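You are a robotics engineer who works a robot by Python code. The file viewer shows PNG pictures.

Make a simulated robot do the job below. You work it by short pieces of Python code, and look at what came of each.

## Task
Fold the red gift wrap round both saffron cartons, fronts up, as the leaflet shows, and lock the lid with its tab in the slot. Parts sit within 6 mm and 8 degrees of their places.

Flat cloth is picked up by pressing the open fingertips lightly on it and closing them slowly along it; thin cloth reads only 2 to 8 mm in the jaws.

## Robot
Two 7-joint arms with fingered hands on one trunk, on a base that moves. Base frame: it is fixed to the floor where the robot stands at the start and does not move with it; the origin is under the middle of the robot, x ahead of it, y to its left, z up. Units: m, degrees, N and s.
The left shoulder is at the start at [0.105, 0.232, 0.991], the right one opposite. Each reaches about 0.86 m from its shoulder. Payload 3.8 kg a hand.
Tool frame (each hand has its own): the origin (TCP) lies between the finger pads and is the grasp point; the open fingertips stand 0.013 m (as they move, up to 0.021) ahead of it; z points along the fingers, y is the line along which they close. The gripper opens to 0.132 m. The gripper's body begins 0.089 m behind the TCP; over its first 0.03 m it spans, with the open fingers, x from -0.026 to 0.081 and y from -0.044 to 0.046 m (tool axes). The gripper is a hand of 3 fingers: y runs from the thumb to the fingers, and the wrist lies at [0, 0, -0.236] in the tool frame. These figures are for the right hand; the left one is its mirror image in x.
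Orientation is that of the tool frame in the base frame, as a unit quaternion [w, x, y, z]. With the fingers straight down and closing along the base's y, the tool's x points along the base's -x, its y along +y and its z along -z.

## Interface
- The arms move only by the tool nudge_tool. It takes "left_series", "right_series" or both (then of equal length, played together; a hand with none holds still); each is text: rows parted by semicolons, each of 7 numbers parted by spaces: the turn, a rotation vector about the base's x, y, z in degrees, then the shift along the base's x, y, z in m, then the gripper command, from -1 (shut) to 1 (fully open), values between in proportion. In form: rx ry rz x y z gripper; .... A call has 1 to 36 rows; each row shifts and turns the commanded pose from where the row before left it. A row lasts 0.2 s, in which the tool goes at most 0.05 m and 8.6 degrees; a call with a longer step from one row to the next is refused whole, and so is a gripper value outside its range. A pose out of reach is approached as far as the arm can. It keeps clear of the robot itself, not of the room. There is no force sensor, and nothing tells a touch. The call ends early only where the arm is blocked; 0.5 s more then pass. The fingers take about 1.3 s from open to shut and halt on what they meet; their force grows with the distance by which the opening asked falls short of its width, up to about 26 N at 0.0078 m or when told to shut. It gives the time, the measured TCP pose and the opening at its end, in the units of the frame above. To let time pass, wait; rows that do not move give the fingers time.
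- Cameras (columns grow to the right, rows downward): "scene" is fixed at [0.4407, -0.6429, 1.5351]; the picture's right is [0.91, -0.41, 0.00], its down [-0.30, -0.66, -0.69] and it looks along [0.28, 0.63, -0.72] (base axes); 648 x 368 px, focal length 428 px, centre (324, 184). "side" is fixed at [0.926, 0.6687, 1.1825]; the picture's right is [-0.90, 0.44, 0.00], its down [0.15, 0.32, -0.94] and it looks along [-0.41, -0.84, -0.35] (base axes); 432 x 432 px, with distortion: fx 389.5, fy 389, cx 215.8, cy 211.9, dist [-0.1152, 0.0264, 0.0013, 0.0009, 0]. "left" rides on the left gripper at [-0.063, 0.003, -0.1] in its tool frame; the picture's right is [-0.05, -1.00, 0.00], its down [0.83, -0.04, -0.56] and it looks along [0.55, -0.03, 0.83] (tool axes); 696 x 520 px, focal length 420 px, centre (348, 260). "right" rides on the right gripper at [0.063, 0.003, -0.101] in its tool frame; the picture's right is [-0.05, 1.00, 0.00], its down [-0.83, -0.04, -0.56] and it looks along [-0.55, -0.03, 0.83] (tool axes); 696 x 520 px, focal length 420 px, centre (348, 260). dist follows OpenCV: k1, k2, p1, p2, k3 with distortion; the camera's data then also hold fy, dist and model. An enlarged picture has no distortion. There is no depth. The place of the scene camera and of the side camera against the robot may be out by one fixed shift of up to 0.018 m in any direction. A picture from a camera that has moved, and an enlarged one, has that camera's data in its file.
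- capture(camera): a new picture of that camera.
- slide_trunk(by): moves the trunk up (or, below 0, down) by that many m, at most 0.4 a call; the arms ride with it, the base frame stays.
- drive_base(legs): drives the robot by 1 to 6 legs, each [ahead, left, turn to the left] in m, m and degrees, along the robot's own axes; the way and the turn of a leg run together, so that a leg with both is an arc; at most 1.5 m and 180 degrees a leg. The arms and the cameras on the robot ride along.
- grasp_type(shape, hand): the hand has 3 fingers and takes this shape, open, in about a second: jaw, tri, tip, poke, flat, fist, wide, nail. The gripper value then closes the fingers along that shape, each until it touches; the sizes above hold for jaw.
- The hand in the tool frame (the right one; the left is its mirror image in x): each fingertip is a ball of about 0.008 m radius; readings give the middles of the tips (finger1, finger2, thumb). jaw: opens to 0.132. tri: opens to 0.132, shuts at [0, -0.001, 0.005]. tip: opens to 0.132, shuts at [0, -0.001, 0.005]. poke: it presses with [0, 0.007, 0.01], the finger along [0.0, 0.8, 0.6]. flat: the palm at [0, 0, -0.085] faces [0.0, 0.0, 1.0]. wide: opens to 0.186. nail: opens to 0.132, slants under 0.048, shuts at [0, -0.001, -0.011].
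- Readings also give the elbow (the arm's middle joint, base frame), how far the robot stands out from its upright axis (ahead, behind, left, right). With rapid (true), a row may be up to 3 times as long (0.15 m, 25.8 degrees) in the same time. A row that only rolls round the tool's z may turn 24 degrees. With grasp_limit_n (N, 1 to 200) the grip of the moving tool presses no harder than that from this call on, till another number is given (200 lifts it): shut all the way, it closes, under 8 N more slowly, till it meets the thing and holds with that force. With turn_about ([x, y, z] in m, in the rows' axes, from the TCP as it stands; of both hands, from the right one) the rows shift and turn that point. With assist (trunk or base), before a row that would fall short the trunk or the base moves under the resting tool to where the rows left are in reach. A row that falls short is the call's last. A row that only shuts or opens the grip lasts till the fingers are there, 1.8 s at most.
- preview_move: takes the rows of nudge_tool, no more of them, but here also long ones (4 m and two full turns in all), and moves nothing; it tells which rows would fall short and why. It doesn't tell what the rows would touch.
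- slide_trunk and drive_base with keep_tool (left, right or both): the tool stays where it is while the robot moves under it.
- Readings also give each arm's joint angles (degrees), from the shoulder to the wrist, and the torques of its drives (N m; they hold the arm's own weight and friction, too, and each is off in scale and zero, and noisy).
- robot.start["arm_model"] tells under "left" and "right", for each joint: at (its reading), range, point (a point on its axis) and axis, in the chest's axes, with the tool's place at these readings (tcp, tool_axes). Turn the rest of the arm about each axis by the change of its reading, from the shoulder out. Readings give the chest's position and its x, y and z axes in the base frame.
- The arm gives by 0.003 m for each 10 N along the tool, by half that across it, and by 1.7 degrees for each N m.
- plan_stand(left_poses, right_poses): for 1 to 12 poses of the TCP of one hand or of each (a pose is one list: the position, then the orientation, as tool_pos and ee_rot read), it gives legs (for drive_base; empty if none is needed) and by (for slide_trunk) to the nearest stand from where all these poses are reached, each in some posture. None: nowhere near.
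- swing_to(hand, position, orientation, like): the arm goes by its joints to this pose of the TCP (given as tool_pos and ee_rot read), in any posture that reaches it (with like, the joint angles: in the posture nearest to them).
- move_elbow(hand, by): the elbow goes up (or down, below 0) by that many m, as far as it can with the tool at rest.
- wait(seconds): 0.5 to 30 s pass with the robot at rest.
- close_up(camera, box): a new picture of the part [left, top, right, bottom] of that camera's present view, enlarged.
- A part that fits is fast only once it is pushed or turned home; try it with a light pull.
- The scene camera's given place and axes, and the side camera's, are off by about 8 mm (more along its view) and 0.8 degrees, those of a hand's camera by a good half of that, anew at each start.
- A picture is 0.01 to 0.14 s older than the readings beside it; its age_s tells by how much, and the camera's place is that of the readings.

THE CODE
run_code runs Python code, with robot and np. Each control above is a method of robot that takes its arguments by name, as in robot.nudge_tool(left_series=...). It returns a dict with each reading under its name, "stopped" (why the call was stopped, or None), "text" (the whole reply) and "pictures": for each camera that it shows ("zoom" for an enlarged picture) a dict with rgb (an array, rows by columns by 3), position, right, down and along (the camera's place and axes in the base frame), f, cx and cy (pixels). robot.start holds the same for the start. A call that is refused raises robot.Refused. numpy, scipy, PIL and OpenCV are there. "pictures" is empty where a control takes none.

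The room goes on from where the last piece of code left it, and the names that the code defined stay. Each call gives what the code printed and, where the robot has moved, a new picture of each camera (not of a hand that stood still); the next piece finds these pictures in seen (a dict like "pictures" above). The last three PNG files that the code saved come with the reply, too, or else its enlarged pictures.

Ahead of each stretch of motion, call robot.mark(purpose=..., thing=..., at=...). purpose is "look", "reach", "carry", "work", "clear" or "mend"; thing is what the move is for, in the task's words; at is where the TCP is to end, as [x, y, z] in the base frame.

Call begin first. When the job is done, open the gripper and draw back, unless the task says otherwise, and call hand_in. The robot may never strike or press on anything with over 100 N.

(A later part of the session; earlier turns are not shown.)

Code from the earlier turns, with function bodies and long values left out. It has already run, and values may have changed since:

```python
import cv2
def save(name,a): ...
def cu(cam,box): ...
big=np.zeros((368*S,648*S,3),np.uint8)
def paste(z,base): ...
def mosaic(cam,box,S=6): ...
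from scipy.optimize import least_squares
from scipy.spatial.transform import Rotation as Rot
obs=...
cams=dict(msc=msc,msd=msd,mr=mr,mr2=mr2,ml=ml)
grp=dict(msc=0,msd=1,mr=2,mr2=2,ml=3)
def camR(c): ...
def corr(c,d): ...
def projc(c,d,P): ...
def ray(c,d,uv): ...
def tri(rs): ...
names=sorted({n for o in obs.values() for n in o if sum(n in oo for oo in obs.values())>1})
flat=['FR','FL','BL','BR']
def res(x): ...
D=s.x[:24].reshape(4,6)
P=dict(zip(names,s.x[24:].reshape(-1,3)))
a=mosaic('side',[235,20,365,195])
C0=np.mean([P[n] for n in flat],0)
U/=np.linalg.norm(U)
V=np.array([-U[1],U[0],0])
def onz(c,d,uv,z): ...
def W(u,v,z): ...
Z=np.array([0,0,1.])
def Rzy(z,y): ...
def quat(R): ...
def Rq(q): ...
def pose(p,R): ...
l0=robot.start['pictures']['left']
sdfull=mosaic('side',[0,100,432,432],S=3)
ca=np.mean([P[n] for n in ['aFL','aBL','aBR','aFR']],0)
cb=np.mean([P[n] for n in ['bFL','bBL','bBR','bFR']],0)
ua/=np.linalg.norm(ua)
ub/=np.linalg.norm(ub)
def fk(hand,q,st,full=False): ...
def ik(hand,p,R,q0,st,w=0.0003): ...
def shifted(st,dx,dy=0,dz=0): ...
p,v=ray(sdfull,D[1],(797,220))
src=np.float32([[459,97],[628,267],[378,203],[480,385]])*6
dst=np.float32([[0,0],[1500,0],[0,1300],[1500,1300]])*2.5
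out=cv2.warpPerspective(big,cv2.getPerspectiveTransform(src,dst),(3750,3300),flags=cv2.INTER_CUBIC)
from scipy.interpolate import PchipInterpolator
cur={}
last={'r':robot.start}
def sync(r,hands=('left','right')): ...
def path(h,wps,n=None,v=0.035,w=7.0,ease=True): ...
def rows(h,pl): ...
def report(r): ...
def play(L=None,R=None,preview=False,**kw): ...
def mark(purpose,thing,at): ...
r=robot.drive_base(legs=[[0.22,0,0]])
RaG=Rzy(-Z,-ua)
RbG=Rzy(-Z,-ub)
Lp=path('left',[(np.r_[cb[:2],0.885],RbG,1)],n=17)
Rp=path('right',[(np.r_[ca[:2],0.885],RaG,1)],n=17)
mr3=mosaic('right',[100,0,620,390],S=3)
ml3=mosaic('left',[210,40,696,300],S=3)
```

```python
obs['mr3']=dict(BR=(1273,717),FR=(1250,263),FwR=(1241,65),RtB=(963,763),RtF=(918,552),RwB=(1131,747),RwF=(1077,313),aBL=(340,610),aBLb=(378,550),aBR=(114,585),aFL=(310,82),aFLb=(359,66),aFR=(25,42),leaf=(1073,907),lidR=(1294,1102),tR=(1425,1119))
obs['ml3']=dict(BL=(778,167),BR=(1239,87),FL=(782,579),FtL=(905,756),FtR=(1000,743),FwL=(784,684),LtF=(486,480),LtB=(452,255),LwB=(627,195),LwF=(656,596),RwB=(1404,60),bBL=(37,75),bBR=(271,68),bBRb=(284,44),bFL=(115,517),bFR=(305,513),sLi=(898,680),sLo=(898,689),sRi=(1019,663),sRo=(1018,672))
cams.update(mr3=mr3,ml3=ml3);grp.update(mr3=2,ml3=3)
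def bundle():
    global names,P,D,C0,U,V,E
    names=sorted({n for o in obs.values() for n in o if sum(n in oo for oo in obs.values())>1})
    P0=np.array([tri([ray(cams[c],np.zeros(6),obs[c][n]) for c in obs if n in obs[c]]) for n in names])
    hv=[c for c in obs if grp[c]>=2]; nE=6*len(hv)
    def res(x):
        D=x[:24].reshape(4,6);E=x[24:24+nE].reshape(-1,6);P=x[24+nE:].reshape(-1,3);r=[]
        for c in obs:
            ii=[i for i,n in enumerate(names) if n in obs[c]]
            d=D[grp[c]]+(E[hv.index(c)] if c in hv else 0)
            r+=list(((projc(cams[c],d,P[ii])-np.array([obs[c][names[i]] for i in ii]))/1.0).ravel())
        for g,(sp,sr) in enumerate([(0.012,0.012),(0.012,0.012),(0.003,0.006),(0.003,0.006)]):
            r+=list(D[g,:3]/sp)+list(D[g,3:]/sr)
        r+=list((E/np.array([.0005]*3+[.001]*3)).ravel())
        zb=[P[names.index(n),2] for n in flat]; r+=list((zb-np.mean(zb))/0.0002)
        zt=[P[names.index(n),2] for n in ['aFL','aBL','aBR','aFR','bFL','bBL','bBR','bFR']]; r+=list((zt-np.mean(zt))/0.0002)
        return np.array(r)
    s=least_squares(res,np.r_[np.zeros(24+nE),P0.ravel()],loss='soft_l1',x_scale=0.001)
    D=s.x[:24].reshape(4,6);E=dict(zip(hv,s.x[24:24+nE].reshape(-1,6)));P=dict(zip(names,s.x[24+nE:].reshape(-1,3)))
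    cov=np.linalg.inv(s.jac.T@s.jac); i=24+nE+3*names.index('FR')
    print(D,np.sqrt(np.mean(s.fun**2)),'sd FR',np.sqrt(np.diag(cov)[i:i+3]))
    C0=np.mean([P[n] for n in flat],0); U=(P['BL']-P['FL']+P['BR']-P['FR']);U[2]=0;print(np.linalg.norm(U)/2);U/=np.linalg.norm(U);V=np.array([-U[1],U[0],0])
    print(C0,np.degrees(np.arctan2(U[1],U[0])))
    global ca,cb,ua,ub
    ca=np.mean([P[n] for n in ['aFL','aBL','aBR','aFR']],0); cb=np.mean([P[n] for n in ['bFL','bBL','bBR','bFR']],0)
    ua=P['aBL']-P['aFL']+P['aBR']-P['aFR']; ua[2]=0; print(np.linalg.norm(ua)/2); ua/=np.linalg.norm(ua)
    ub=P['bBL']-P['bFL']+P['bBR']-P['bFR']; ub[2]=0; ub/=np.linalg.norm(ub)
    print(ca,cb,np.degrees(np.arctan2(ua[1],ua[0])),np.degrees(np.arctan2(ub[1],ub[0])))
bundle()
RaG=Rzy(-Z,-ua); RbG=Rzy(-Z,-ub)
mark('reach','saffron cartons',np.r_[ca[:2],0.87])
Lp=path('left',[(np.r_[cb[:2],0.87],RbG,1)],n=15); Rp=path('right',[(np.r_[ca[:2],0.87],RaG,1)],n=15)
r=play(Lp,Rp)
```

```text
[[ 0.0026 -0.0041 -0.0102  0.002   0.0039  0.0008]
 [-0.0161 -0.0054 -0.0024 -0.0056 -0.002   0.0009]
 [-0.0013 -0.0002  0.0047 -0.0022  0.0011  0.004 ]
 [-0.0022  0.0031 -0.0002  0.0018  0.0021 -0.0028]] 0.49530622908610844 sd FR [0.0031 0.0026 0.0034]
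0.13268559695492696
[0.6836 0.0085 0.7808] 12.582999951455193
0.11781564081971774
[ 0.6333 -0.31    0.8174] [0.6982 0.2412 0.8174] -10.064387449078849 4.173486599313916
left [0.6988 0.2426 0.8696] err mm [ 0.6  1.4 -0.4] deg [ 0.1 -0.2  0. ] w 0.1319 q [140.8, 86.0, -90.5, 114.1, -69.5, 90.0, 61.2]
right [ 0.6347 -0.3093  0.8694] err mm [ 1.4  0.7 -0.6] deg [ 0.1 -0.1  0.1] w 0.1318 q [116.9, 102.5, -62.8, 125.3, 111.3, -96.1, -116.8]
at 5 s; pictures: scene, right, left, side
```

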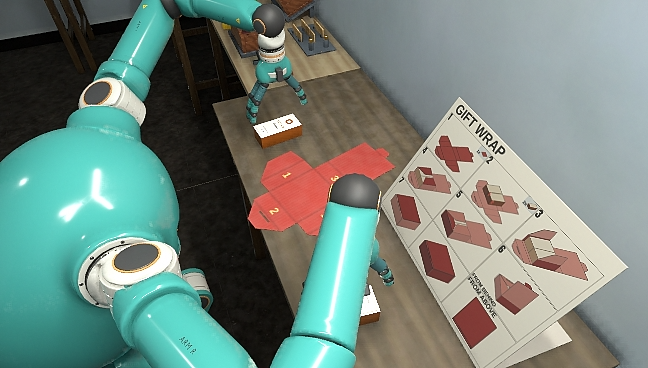

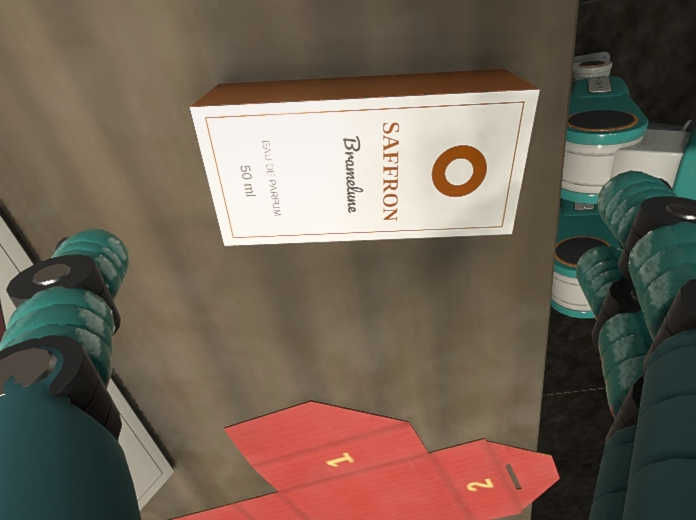

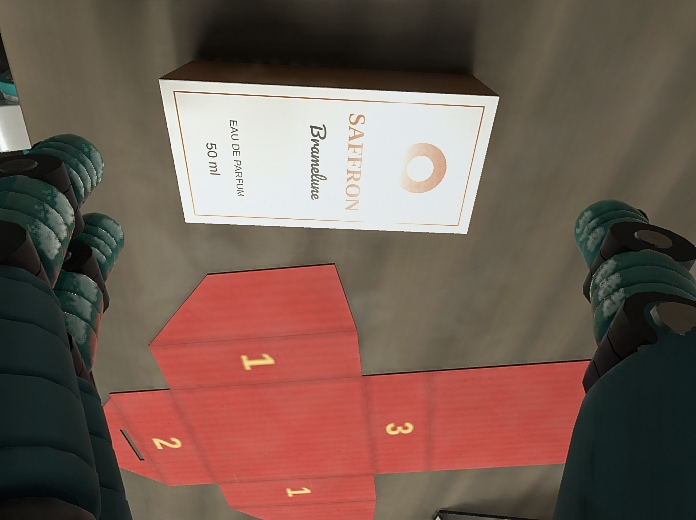

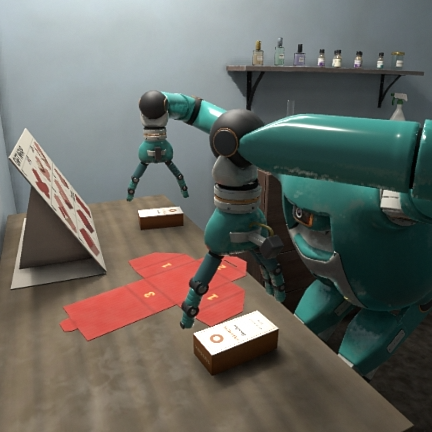

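```python
mr4=mosaic('right',[160,50,580,520],S=3); save('a.png',mr4['rgb'])
ml4=mosaic('left',[90,50,600,520],S=3); save('b.png',ml4['rgb'])
sd4=mosaic('side',[120,150,300,340],S=6); save('c.png',sd4['rgb'])
r4=last['r']
def tips(r,h): return np.array(r[h+'_tool_pos'])+np.array(r[h+'_fingertips'])@Rq(r[h+'_ee_rot']).T
for h in ('left','right'): print(h,projc(sd4,D[1],tips(r4,h)))
for c,g in ((mr4,2),(ml4,3)):
    print({n:tuple(np.round(projc(c,D[g],P[n])[0]).astype(int).tolist()) for n in names if (projc(c,D[g],P[n])[0]>0).all() and (projc(c,D[g],P[n])[0]<c['rgb'].shape[1::-1]).all()})
```

```text
left [[ 974.3696  876.6365]
 [ 916.9793  833.5116]
 [ 427.1152 1026.3436]]
right [[389.3224 251.7434]
 [399.1082 265.8539]
 [ 65.4121 285.8237]]
{'BR': (342, 1315), 'FL': (929, 1409), 'FR': (793, 1197), 'FtL': (1184, 1274), 'FtR': (1160, 1207), 'FwL': (1073, 1376), 'FwR': (960, 1153), 'RtB': (174, 1122), 'RtF': (436, 1040), 'RwB': (262, 1237), 'RwF': (730, 1104), 'aBL': (165, 564), 'aBLb': (227, 449), 'aBR': (55, 144), 'aFL': (1025, 529), 'aFLb': (955, 417), 'aFR': (1102, 91), 'aFRb': (1005, 37), 'leaf': (27, 1252), 'sLi': (1057, 1309), 'sLo': (1071, 1306), 'sRi': (1020, 1233), 'sRo': (1035, 1230)}
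{'BL': (855, 984), 'BR': (882, 1277), 'FL': (278, 1024), 'FR': (413, 1304), 'FtL': (9, 1160), 'FtR': (65, 1236), 'FwL': (95, 1037), 'FwR': (263, 1310), 'LtB': (778, 651), 'LtF': (396, 684), 'LwB': (840, 848), 'LwF': (217, 894), 'RwB': (887, 1354), 'RwF': (451, 1377), 'bBL': (1295, 153), 'bBR': (1186, 561), 'bBRb': (1124, 445), 'bFL': (280, 103), 'bFR': (348, 526), 'leaf': (1073, 1401), 'lidR': (1521, 1238), 'sLi': (140, 1142), 'sLo': (124, 1144), 'sRi': (197, 1236), 'sRo': (183, 1237)}
at 5 s; pictures: a.png, b.png, c.png
```

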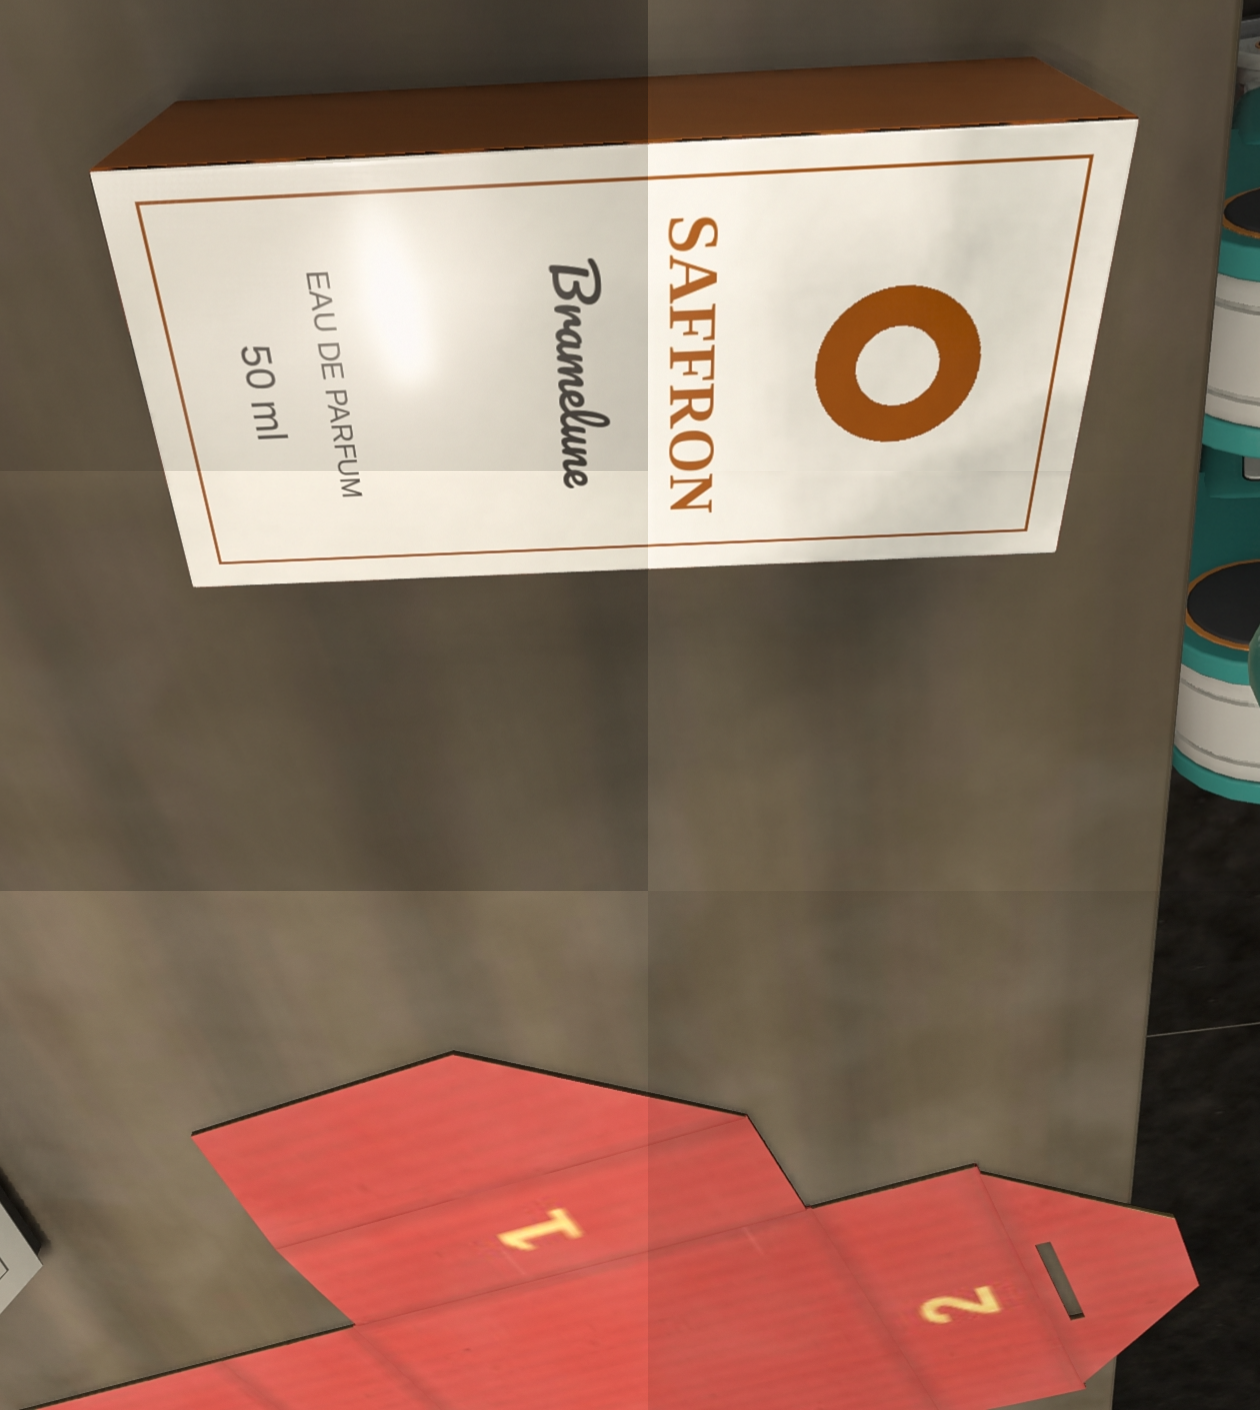

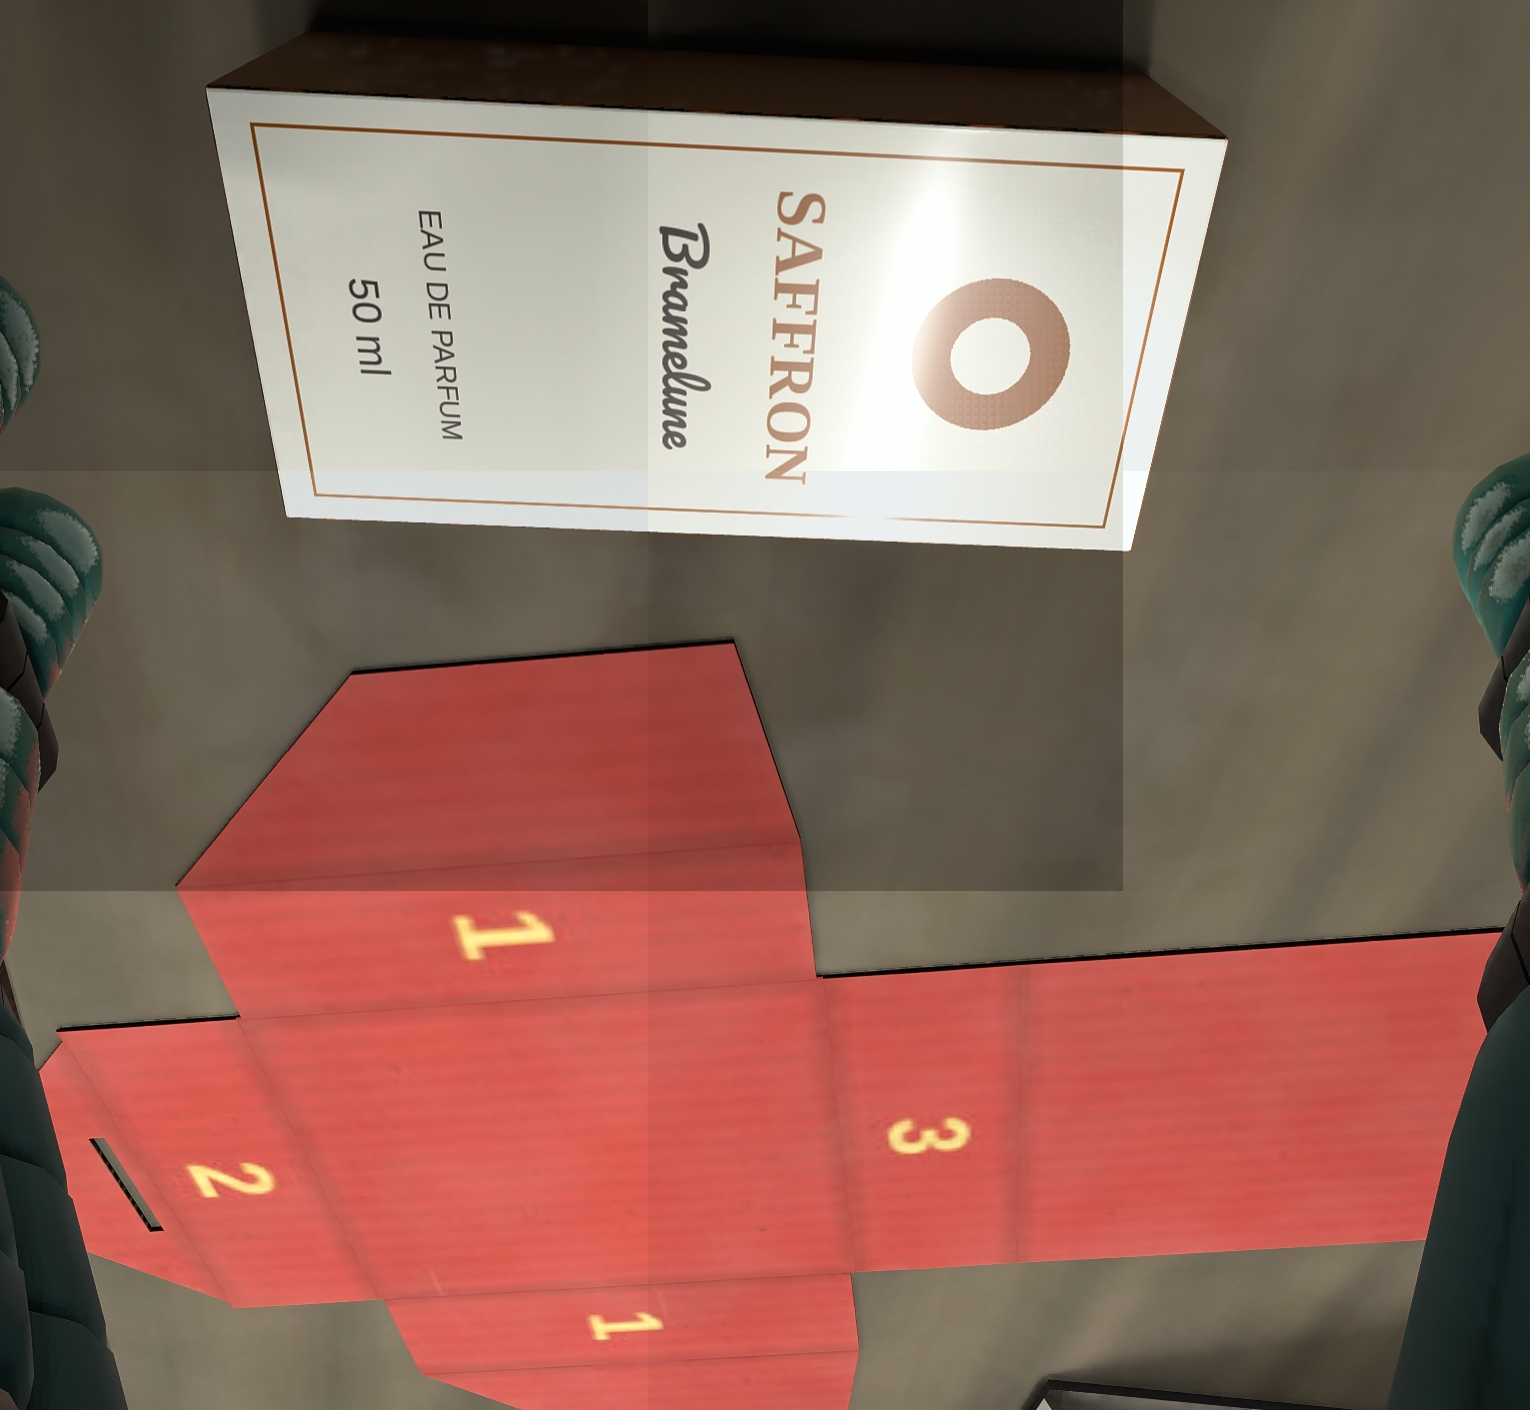

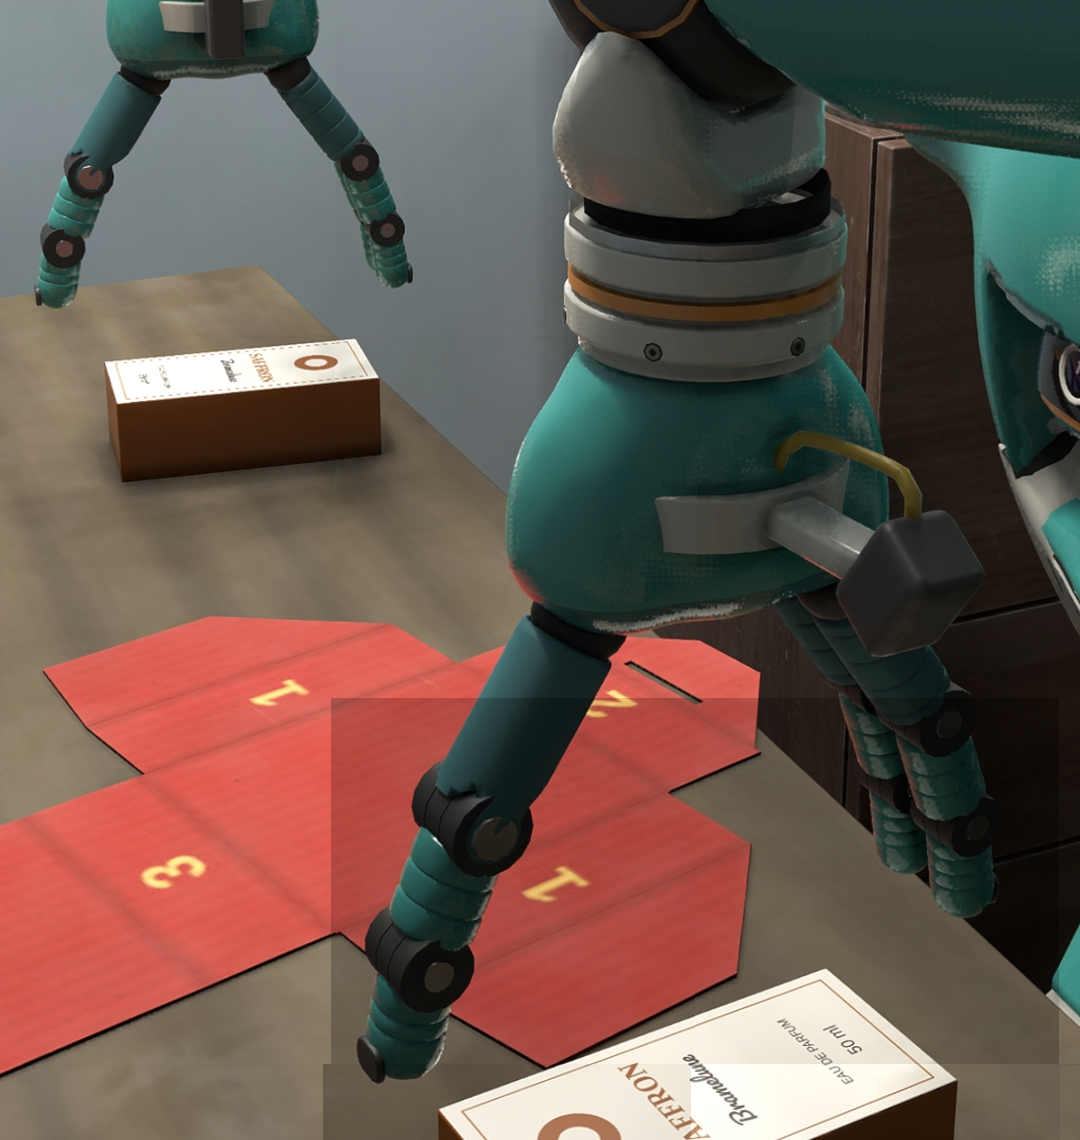

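```python
obs['mr4']=dict(BR=(355,1325),FR=(808,1208),FtL=(1199,1285),FtR=(1174,1218),FwL=(1086,1388),FwR=(977,1166),RtB=(192,1135),RtF=(454,1054),RwB=(279,1248),RwF=(747,1117),aBL=(193,586),aBR=(90,172),aFL=(1056,551),aFR=(1139,119),aFRb=(1035,57),leaf=(42,1265),sLi=(1070,1320),sLo=(1084,1317),sRi=(1035,1245),sRo=(1050,1242))
obs['ml4']=dict(BL=(819,978),BR=(852,1273),FL=(239,1019),FR=(384,1300),FwL=(57,1031),FwR=(233,1308),LtB=(735,643),LtF=(352,675),LwB=(801,841),LwF=(176,886),RwB=(859,1350),RwF=(423,1374),bBL=(1228,140),bBR=(1131,550),bFL=(206,87),bFR=(287,517),bBLb=(1146,73),bFLb=(313,30))
cams.update(mr4=mr4,ml4=ml4);grp.update(mr4=2,ml4=3)
tl=tips(r4,'left');tr=tips(r4,'right')
known=[(sd4,1,tl[2],(408,1042)),(sd4,1,tl[0],(962,885)),(sd4,1,tl[1],(902,843)),(sd4,1,tr[2],(58,288)),(sd4,1,tr[1],(393,268))]
t0l=tips(robot.start,'left');t0r=tips(robot.start,'right')
known+=[(a,1,t0l[2],(311,833)),(a,1,t0l[0],(637,963)),(a,1,t0l[1],(712,953)),(a,1,t0r[2],(56,720)),(a,1,t0r[0],(262,778)),(a,1,t0r[1],(217,783))]
def bundle():
    global names,P,D,C0,U,V,E,ca,cb,ua,ub
    names=sorted({n for o in obs.values() for n in o if sum(n in oo for oo in obs.values())>1})
    P0=np.array([tri([ray(cams[c],np.zeros(6),obs[c][n]) for c in obs if n in obs[c]]) for n in names])
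    hv=[c for c in obs if grp[c]>=2]; nE=6*len(hv)
    def res(x):
        D=x[:24].reshape(4,6);E=x[24:24+nE].reshape(-1,6);P=x[24+nE:].reshape(-1,3);r=[]
        for c in obs:
            ii=[i for i,n in enumerate(names) if n in obs[c]]
            d=D[grp[c]]+(E[hv.index(c)] if c in hv else 0)
            r+=list(((projc(cams[c],d,P[ii])-np.array([obs[c][names[i]] for i in ii]))/1.0).ravel())
        for g,(sp,sr) in enumerate([(0.012,0.012),(0.012,0.012),(0.004,0.007),(0.004,0.007)]):
            r+=list(D[g,:3]/sp)+list(D[g,3:]/sr)
        r+=list((E/np.array([.0005]*3+[.001]*3)).ravel())
        for c,g,X,uv in known: r+=list((projc(c,D[g],X)[0]-uv)/3)
        zb=[P[names.index(n),2] for n in flat]; r+=list((zb-np.mean(zb))/0.0002)
        zt=[P[names.index(n),2] for n in ['aFL','aBL','aBR','aFR','bFL','bBL','bBR','bFR']]; r+=list((zt-np.mean(zt))/0.0002)
        return np.array(r)
    s=least_squares(res,np.r_[np.zeros(24+nE),P0.ravel()],loss='soft_l1',x_scale=0.001)
    D=s.x[:24].reshape(4,6);E=dict(zip(hv,s.x[24:24+nE].reshape(-1,6)));P=dict(zip(names,s.x[24+nE:].reshape(-1,3)))
    cov=np.linalg.inv(s.jac.T@s.jac); i=24+nE+3*names.index('FR')
    print(D,np.sqrt(np.mean(s.fun**2)),'sd FR',np.sqrt(np.diag(cov)[i:i+3])); print({k:np.round(e*1000,1).tolist() for k,e in E.items()})
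    print([np.round(projc(c,D[g],X)[0]-uv,1).tolist() for c,g,X,uv in known])
    C0=np.mean([P[n] for n in flat],0); U=(P['BL']-P['FL']+P['BR']-P['FR']);U[2]=0;print(np.linalg.norm(U)/2);U/=np.linalg.norm(U);V=np.array([-U[1],U[0],0])
    print(C0,np.degrees(np.arctan2(U[1],U[0])))
    ca=np.mean([P[n] for n in ['aFL','aBL','aBR','aFR']],0); cb=np.mean([P[n] for n in ['bFL','bBL','bBR','bFR']],0)
    ua=P['aBL']-P['aFL']+P['aBR']-P['aFR']; ua[2]=0; print(np.linalg.norm(ua)/2); ua/=np.linalg.norm(ua)
    ub=P['bBL']-P['bFL']+P['bBR']-P['bFR']; ub[2]=0; ub/=np.linalg.norm(ub)
    print(ca,cb,np.degrees(np.arctan2(ua[1],ua[0])),np.degrees(np.arctan2(ub[1],ub[0])))
bundle()
for n in names: print(n,np.round([1000*(P[n]-C0)@U,1000*(P[n]-C0)@V,1000*(P[n]-C0)[2]],1),end='; ')
```

```text
[[ 0.0007 -0.0029 -0.0089  0.0022  0.0055  0.0029]
 [-0.0114 -0.0073  0.0035 -0.0054  0.0003  0.0021]
 [-0.0026 -0.0028  0.0036 -0.0019 -0.0002  0.0066]
 [ 0.0001  0.0067  0.0019  0.0019  0.0012 -0.0002]] 0.5663049461488115 sd FR [0.0004 0.0005 0.0005]
{'mr': [-0.1, 0.3, -0.0, -0.3, 0.1, -0.3], 'mr2': [-0.1, 0.0, -0.0, 0.0, 0.1, 0.5], 'ml': [0.1, -0.4, -0.0, -0.4, -0.0, 0.2], 'mr3': [0.0, 0.1, -0.3, 0.4, 0.2, -0.2], 'ml3': [-0.4, 1.4, 1.1, 0.9, 0.7, -0.1], 'mr4': [0.2, -0.8, 0.5, -0.2, -0.4, 0.1], 'ml4': [0.3, -0.1, -0.6, -0.3, -0.6, -0.1]}
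[[1.1, -0.7], [2.5, 4.5], [5.0, 2.4], [-0.3, 0.6], [0.3, 0.8], [-2.5, -3.4], [-0.6, -1.7], [-0.5, -3.2], [-0.7, 2.7], [4.0, 1.5], [-2.8, 0.1]]
0.13224116859367788
[0.6792 0.0071 0.7819] 12.734829849714721
0.1174399908605389
[ 0.63   -0.3102  0.8185] [0.6932 0.2387 0.8185] -9.875092845628952 4.331542070416698
BL [66.1 60.3 -0.1]; BR [ 66.1 -60.3   0.1]; FL [-66.2  60.3   0.1]; FR [-66.  -60.3  -0.1]; FtL [-148.9   17.1    0.2]; FtR [-148.9  -16.9    0. ]; FwL [-109.4   60.1   -0.1]; FwR [-109.3  -59.9   -0.1]; LtB [ 57.8 151.9  -0.1]; LtF [-13.5 152.1   0.3]; LwB [ 65.7 101.6  -0.3]; LwF [-66.  101.8  -0.6]; RtB [  57.9 -151.9   -0.2]; RtF [ -13.7 -152.     0. ]; RwB [  65.4 -101.9   -0.1]; RwF [ -65.4 -102.    -0.1]; aBL [ -53.1 -295.7   36.6]; aBLb [ -53.1 -295.3   -0.7]; aBR [ -74.3 -346.7   36.6]; aFL [-161.5 -250.6   36.6]; aFLb [-161.5 -250.3   -0.7]; aFR [-182.8 -301.6   36.6]; aFRb [-182.8 -301.7   -0.9]; bBL [126.8 241.6  36.6]; bBLb [126.5 242.2  -0.5]; bBR [118.8 186.9  36.5]; bBRb [118.9 187.   -1.1]; bFL [ 10.6 258.8  36.6]; bFLb [ 11.6 259.1  -0.8]; bFR [  2.6 204.   36.6]; leaf [ 119.9 -127.4    4.2]; lidL [238.1  59.9   0.2]; lidR [238.5 -59.7  -0.2]; sLi [-113.9   20.5    0. ]; sLo [-117.8   20.5    0.2]; sRi [-114.   -20.4    0.2]; sRo [-117.8  -20.3    0.4]; tL [260.4  13.3   0. ]; tR [260.7 -12.7  -0.3];
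at 5 s; pictures: none, as the robot has not moved
```

```python
sync(last['r'])
ZT=0.7808
RaG=Rzy(-Z,-ua); RbG=Rzy(-Z,-ub)
mark('reach','saffron cartons',np.r_[ca[:2],0.804])
Lp=path('left',[(np.r_[cb[:2],0.84],RbG,1),(np.r_[cb[:2],0.804],RbG,1)],n=5); Rp=path('right',[(np.r_[ca[:2],0.84],RaG,1),(np.r_[ca[:2],0.804],RaG,1)],n=5)
Lp+=[(Lp[-1][0],Lp[-1][1],-1)]; Rp+=[(Rp[-1][0],Rp[-1][1],-1)]
r=play(Lp,Rp,grasp_limit_n=12)
print(r['text'])
```

```text
left [0.6932 0.2359 0.8043] err mm [-0.  -2.8  0.3] deg [-0.3 -0.  -0.2] w 0.1168 q [133.4, 85.6, -92.4, 118.8, -75.7, 81.9, 63.9]
right [ 0.6294 -0.3107  0.8022] err mm [-0.6 -0.5 -1.8] deg [ 0.   0.  -0.3] w 0.1166 q [108.6, 103.8, -66.4, 130.3, 104.1, -86.1, -116.2]
t: 8.3
left_tool_pos: [0.6932, 0.2359, 0.8043]
left_ee_rot: [0.002, 0.732, -0.681, 0.002]
left_gripper_width: 0.1168
left_shape: jaw
left_fingertips: [[-0.0121, 0.065, 0.0058], [0.0118, 0.0644, 0.0055], [-0.0002, -0.0661, 0.0053]]
left_joint angles: [133.4, 85.6, -92.4, 118.8, -75.7, 81.9, 63.9]
left_joint torques: [13.06, 0.47, 7.01, -1.9, 0.19, 0.1, 0.08]
left_elbow: [0.5188, 0.4798, 1.0745]
right_tool_pos: [0.6294, -0.3107, 0.8022]
right_ee_rot: [0.0, -0.642, 0.767, 0.0]
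right_gripper_width: 0.1166
right_shape: jaw
right_fingertips: [[0.0112, 0.065, 0.0056], [-0.012, 0.0656, 0.006], [0.0, -0.0663, 0.0049]]
right_joint angles: [108.6, 103.8, -66.4, 130.3, 104.1, -86.1, -116.2]
right_joint torques: [7.41, 3.48, 6.01, -0.94, 0.09, 0.32, 0.13]
right_elbow: [0.4266, -0.5307, 1.0511]
left joints allow a turn about the tool's z of: [230.0, -110.0]
right joints allow a turn about the tool's z of: [280.0, -50.0]
trunk travel left (down, up): [-0.275, 0.207]
robot x, y, heading: [0.2256, 0.0002, -0.0]
stands out: [0.548, 0.294, 0.552, 0.607]
chest position: [0.2818, 0.0003, 0.9768]
chest axes: [[0.8286, 0.0, -0.5598], [0.0, 1.0, 0.0], [0.5598, 0.0, 0.8286]]
at 8 s; pictures: scene, right, left, side
```

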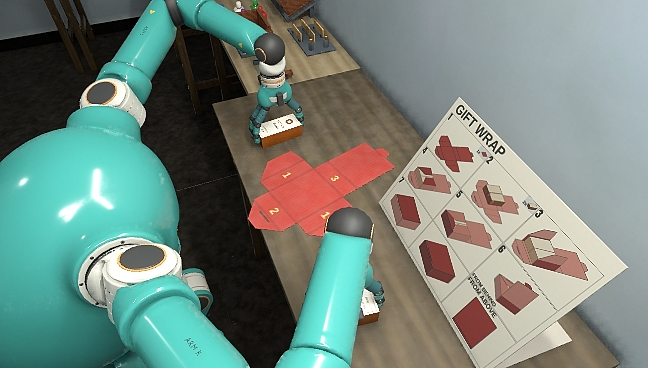

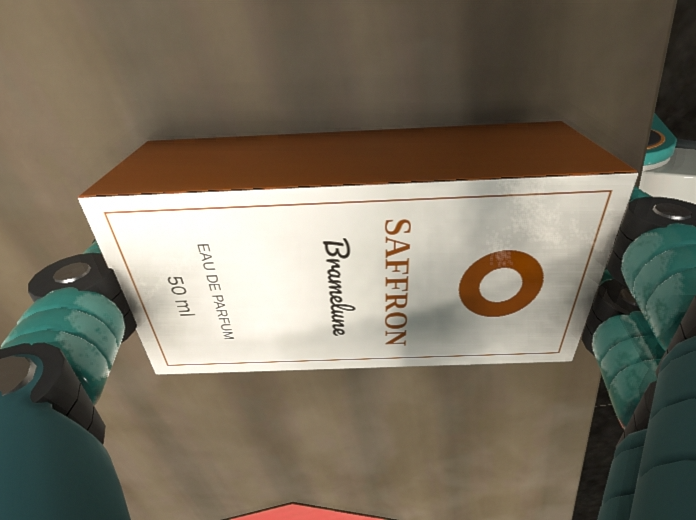

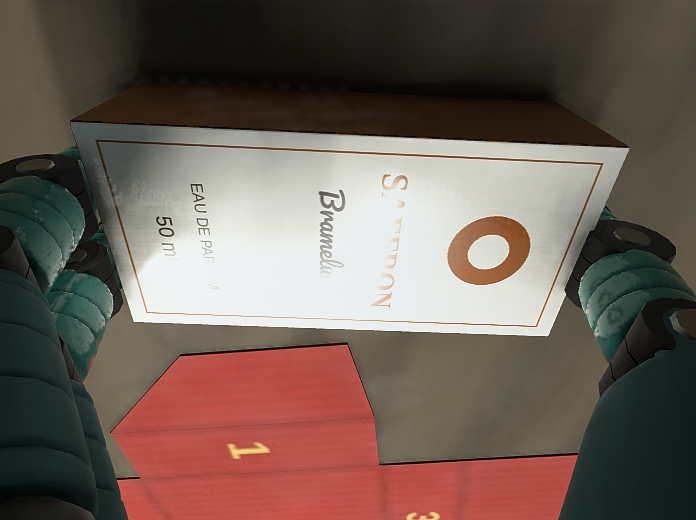

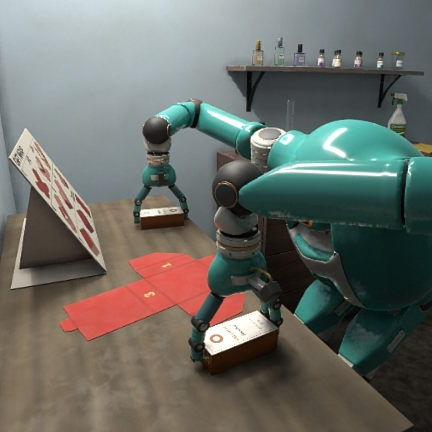

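```python
cur['left'][0]=cur['left'][0]+np.array([-0.2,-1.4,0.2])/1000; cur['right'][0]=cur['right'][0]+np.array([-0.7,-0.4,-0.4])/1000
errlog={'left':[],'right':[]}
def logerr(r,hands=('left','right')):
    for h in hands: errlog[h].append(np.r_[1000*(np.array(r[h+'_tool_pos'])-cur[h][0]),np.degrees(Rot.from_matrix(Rq(r[h+'_ee_rot'])@cur[h][1].T).as_rotvec())])
CL,CW,CH=0.1174,0.0553,0.0374
G={'scene':0,'side':1,'right':2,'left':3}
def pnp(views,X0,R0):
    """views: list of (cam, g, model pts, pixel pts)"""
    def f(x):
        R=Rot.from_rotvec(x[3:]).as_matrix()@R0
        return np.concatenate([(projc(c,D[g],np.array(M)@R.T+X0+x[:3])-np.array(uv)).ravel() for c,g,M,uv in views])
    s=least_squares(f,np.zeros(6),x_scale=0.01); return X0+s.x[:3],Rot.from_rotvec(s.x[3:]).as_matrix()@R0,np.sqrt(np.mean(s.fun**2))
def cpt(su,sv,top=1): return [su*CL/2,sv*CW/2,0 if top else -CH]
def frame(u): return np.c_[u,np.cross(Z,u),Z]
inh={}
for h,c,u_,M,uv in (('right',ca,ua,[cpt(1,-1),cpt(-1,-1),cpt(-1,1),cpt(1,1),cpt(1,-1,0),cpt(-1,-1,0)],[(79,198),(637.5,173),(573,360.5),(156,374),(149,141),(563,121.5)]),
                    ('left',cb,ub,[cpt(-1,1),cpt(1,1),cpt(1,-1),cpt(-1,-1),cpt(1,1,0)],[(71,122),(628.5,148),(549,335.5),(134,321.5),(552,101)])):
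    p,R,e=pnp([(seen[h],G[h],M,uv)],c,frame(u_)); Rt=Rq(r[h+'_ee_rot'])
    inh[h]=(Rt.T@(p-np.array(r[h+'_tool_pos'])),Rt.T@R); print(h,p,e,inh[h][0],np.degrees(Rot.from_matrix(R).as_rotvec()))
def place(h,u,v,dz):
    o,Rr=inh[h]; yaw=Rr[:,0]; Rt=Rzy(-Z,-U); uu=Rt@yaw; Rt=Rot.from_rotvec(-Z*np.arctan2(np.cross(U,uu)[2],uu@U)).as_matrix()@Rt
    return W(u,v,C0[2]+CH+dz)-Rt@o,Rt
pa,Ra=place('right',0.0045,-0.0287,0.012); pb,Rb=place('left',0.0045,0.0287,0.012)
print(pa,pb)
mark('carry','saffron carton',pa)
p0=cur['right'][0]; p1=cur['left'][0]
Rp=path('right',[(p0+[0.002,0.005,0.025],None),(p0+(pa-p0)*0.5+[0,0,0.04],Rot.from_rotvec(Z*np.radians(13)).as_matrix()@cur['right'][1]),(pa+[0,-0.01,0.018],Ra),(pa,Ra)],n=14)
Lp=path('left',[(p1+[0,-0.003,0.025],None),(pb+V*0.13+[0,0,0.03],Rb)],n=14)
r=play(Lp,Rp); logerr(r)
```

```text
right [ 0.6288 -0.3094  0.8173] 0.588700142571767 [-0.0012  0.0008 -0.0151] [ 0.0014  0.2637 -9.8175]
left [0.6939 0.2385 0.8187] 1.4882693428096607 [-0.0024 -0.0009 -0.0144] [-0.1864  0.6283  4.335 ]
[ 0.691  -0.0209  0.8162] [0.6769 0.0335 0.8169]
left [0.6481 0.1611 0.8474] err mm [-0.2  0.8  0.5] deg [-0.3  0.4 -0. ] w 0.1159 q [140.9, 77.3, -89.9, 124.8, -69.3, 83.6, 87.8]
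right [ 0.6905 -0.0214  0.8163] err mm [-0.5 -0.5  0.1] deg [ 0.1  0.1 -0.2] w 0.1152 q [124.9, 47.6, -71.6, 105.2, 98.5, -93.9, -106.3]
at 12 s; pictures: scene, right, left, side
```

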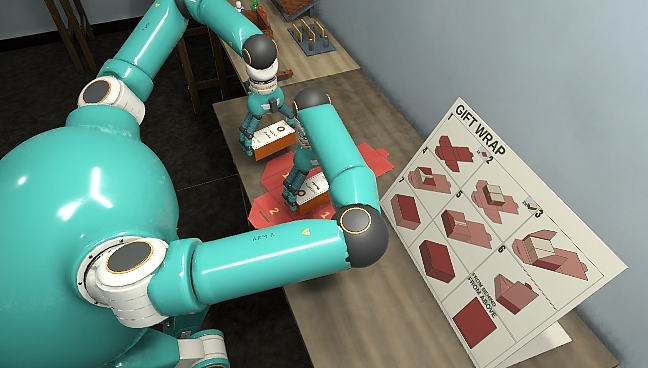

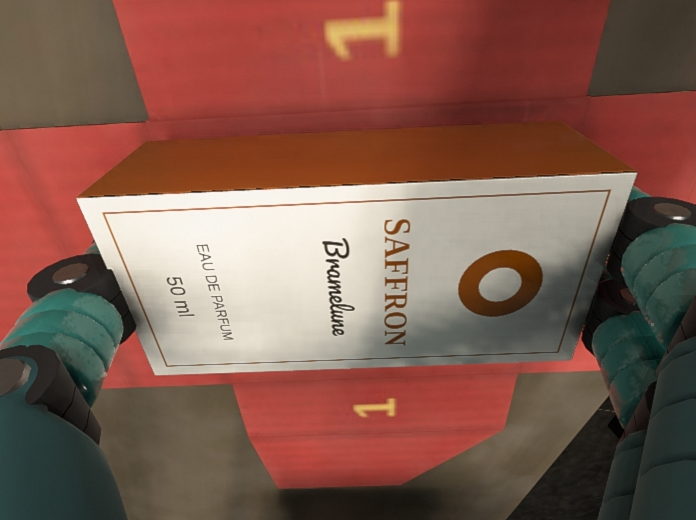

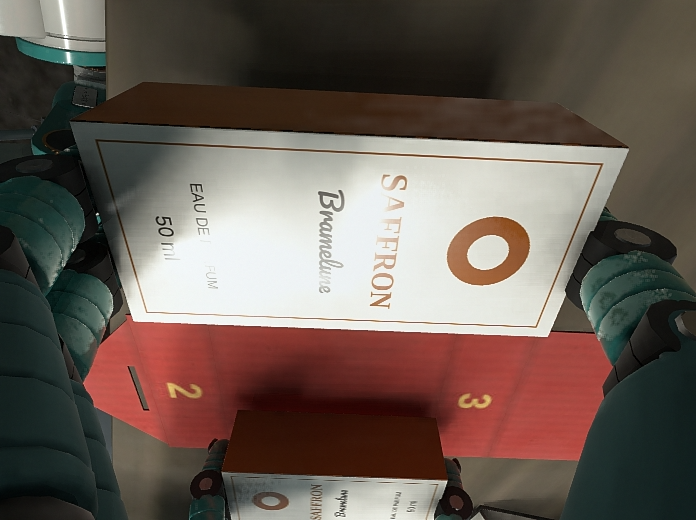

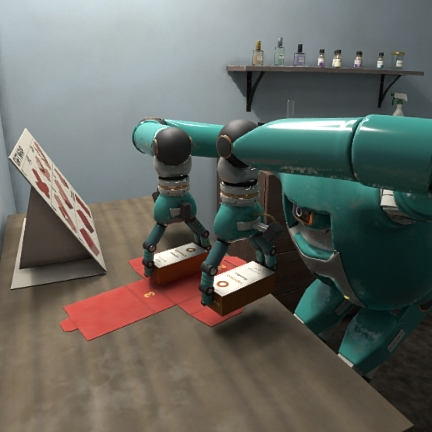

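```python
WM=dict(FR=(-66.1,-60.3),FL=(-66.1,60.3),BR=(66.1,-60.3),BL=(66.1,60.3),LtB=(57.8,152),LtF=(-13.6,152),RtB=(57.8,-152),RtF=(-13.6,-152),LwF=(-65.7,101.8),LwB=(65.5,101.8),RwF=(-65.7,-101.8),RwB=(65.5,-101.8),FwL=(-109.3,60),FwR=(-109.3,-60),FtL=(-148.9,17),FtR=(-148.9,-17),lidL=(238.3,59.8),lidR=(238.3,-59.8),tL=(260.5,13),tR=(260.5,-13),sLi=(-114,20.4),sRi=(-114,-20.4),sLo=(-117.8,20.4),sRo=(-117.8,-20.4))
def wm(n): return [WM[n][0]/1000,WM[n][1]/1000,0]
pw,Rw,e=pnp([(seen['right'],2,[wm(n) for n in ('BR','FR','BL','FL','LtB','LtF','LwF')],[(147,121),(588,97),(233,384),(518,373),(279,489),(403,484.5),(505,428)])],C0,frame(U))
pc,Rc,e2=pnp([(seen['right'],2,[cpt(1,-1),cpt(-1,-1),cpt(-1,1),cpt(1,1),cpt(1,-1,0),cpt(-1,-1,0)],[(77.5,198),(636.5,173),(572.5,360.5),(155,375),(148,141.5),(562,122)])],W(0,-0.028,0.83),frame(U))
print(pw,e,e2,Rw.T@(pc-pw)-[0,0,CH],np.degrees(Rot.from_matrix(Rw.T@Rc).as_rotvec()),np.degrees(Rot.from_matrix(Rw).as_rotvec()))
```

```text
[0.6794 0.0088 0.7827] 0.9359606729908796 0.6070660447193453 [ 0.0046 -0.0295  0.011 ] [ 0.299   0.23   -0.5151] [-0.0555 -0.1696 12.9212]
at 12 s; pictures: none, as the robot has not moved
```

```python
def rz(deg): return Rot.from_rotvec(Z*np.radians(deg)).as_matrix()
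def gw(w): return w/0.066-1
pa2=pa+V*0.0006-Z*0.0122; Ra2=rz(0.4)@Ra
mark('carry','saffron carton',pa2)
Rp=path('right',[(pa2,Ra2)],n=3)
Rp+=[(pa2,Ra2,1)]
r=play(None,Rp)
def tilt(sv,deg):
    """thumb on the outer side sv, fingers pointing inward"""
    a=np.radians(deg); return Rzy(-Z*np.cos(a)-sv*V*np.sin(a),-sv*V)
def thumb_at(X,R,w): return X-R@np.array([0,-(w/2+0.0085),0.0115 if w<0.1 else 0.005])
Rs_r=tilt(-1,42)
pr=thumb_at(W(0.022,-0.166,ZT+0.028),Rs_r,0.08)
Rp=path('right',[(pa2+[0,0,0.036],Ra2,1),(pa2+[0,0,0.055]-V*0.04,rz(-15)@Ra2,0.9),(pr+[0,0,0.022]+V*0.005,Rot.from_rotvec(U*np.radians(28)).as_matrix()@rz(-65)@Ra2,0.45),(pr,Rs_r,gw(0.08))],n=20)
Lp=[tuple(cur['left'])]*8+path('left',[(pb+V*0.03+[0,0,0.012],Rb),(pb,Rb)],n=12)
play(Lp,Rp,preview=True)
```

```text
left [0.6481 0.1613 0.8474] err mm [-0.2  1.   0.5] deg [-0.3  0.4 -0. ] w 0.1159 q [140.9, 77.3, -89.9, 124.8, -69.3, 83.6, 87.7]
right [ 0.691  -0.0207  0.8034] err mm [ 0.1 -0.4 -0.6] deg [0.1 0.2 0.1] w 0.1319 q [123.8, 47.2, -72.2, 105.2, 97.2, -93.1, -106.8]
every row is in reach
left fingertips at the last pose, as now bent (base frame): [[0.61, 0.031, 0.811], [0.615, 0.008, 0.811], [0.741, 0.048, 0.812]]
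right fingertips at the last pose, as now bent (base frame): [[0.706, -0.067, 0.896], [0.729, -0.061, 0.896], [0.742, -0.173, 0.797]]
at 13 s; pictures: scene, right, side
```

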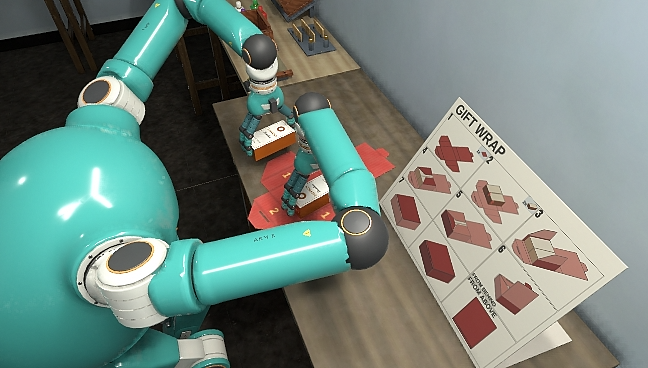

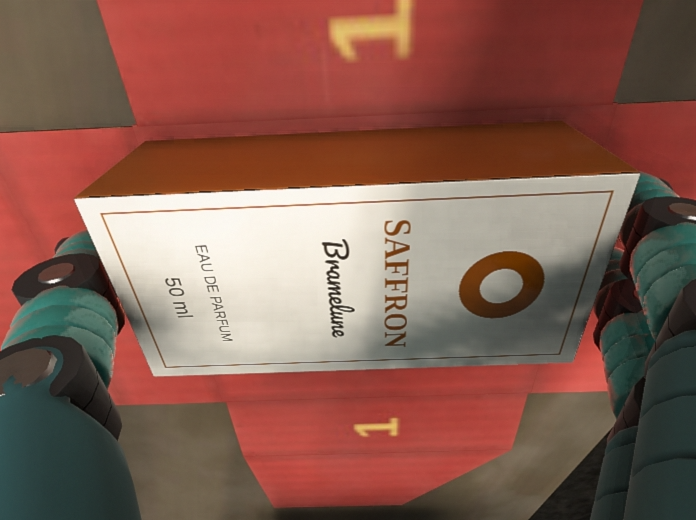

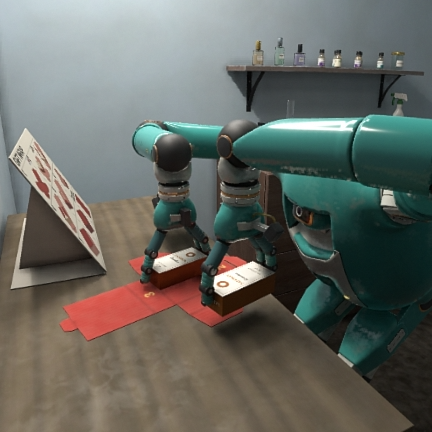

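```python
def toW(X): X=np.atleast_2d(X)-C0*[1,1,0]-Z*ZT; return np.round(1000*np.c_[X@U,X@V,X[:,2]],1)
def tipsof(p,R,g):
    w=(g+1)*0.066; z=np.interp(w,[0,0.06,0.09,0.132],[0.005,0.012,0.010,0.005])
    return p+np.array([[0.012,w/2+0.008,z],[-0.012,w/2+0.008,z],[0,-w/2-0.0085,z]])@R.T
T=np.array([toW(tipsof(*x)).ravel() for x in Rp]); print(T[:,[0,1,2,6,7,8]])
assert T[:,8].min()>15
mark('clear','saffron carton',pr)
r=play(Lp[:8],Rp[:8]) if False else None
mark('carry','second saffron carton',pb)
r=play(Lp,Rp); logerr(r); print(r['right_fingertips'],toW(tips(r,'right')))
```

```text
[[ -68.7  -41.4   24.8   79.8  -29.2   24.8]
 [ -68.7  -41.4   43.1   79.8  -29.2   43.1]
 [ -68.6  -40.5   58.7   79.2  -34.2   58.7]
 [ -68.2  -51.4   67.8   76.7  -61.1   67.8]
 [ -66.1  -62.7   72.4   74.1  -87.6   72.4]
 [ -62.1  -66.7   76.8   71.9 -103.5   72. ]
 [ -57.1  -70.6   81.1   69.7 -118.2   71.2]
 [ -51.3  -74.3   85.2   67.4 -131.5   70.1]
 [ -44.8  -77.8   89.1   64.8 -143.1   68.7]
 [ -38.   -81.    92.8   62.  -153.1   67.1]
 [ -31.1  -83.7   96.2   58.7 -161.2   65.2]
 [ -24.4  -85.9   99.3   55.  -167.3   63.2]
 [ -18.1  -87.4  101.9   50.7 -171.4   61. ]
 [ -12.4  -88.1  104.2   45.7 -173.3   58.7]
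 [  -7.4  -89.3  105.6   40.1 -173.3   54.3]
 [  -2.3  -90.7  104.1   34.5 -172.5   47.9]
 [   2.7  -92.4  100.6   29.3 -170.8   40.4]
 [   6.8  -93.8   96.7   25.1 -168.7   33.8]
 [   9.2  -94.6   94.1   22.8 -167.1   29.9]
 [  10.   -94.8   93.2   22.  -166.6   28.6]]
left [0.6762 0.0341 0.8156] err mm [-0.7  0.6 -1.3] deg [-0.3  0.4 -0. ] w 0.1159 q [139.7, 52.6, -90.5, 109.7, -72.0, 79.6, 96.6]
right [ 0.7314 -0.1207  0.8508] err mm [0.4 1.6 1. ] deg [-0.  0. -0.] w 0.0803 q [106.3, 78.8, -61.8, 100.8, 130.2, -70.8, -59.7]
[[0.0116, 0.0474, 0.0045], [-0.0116, 0.0482, 0.0055], [-0.0002, -0.0489, 0.0043]] [[  11.2  -97.9   98.4]
 [  34.4  -96.6   98.1]
 [  22.9 -169.6   34.1]]
at 18 s; pictures: scene, right, left, side
```

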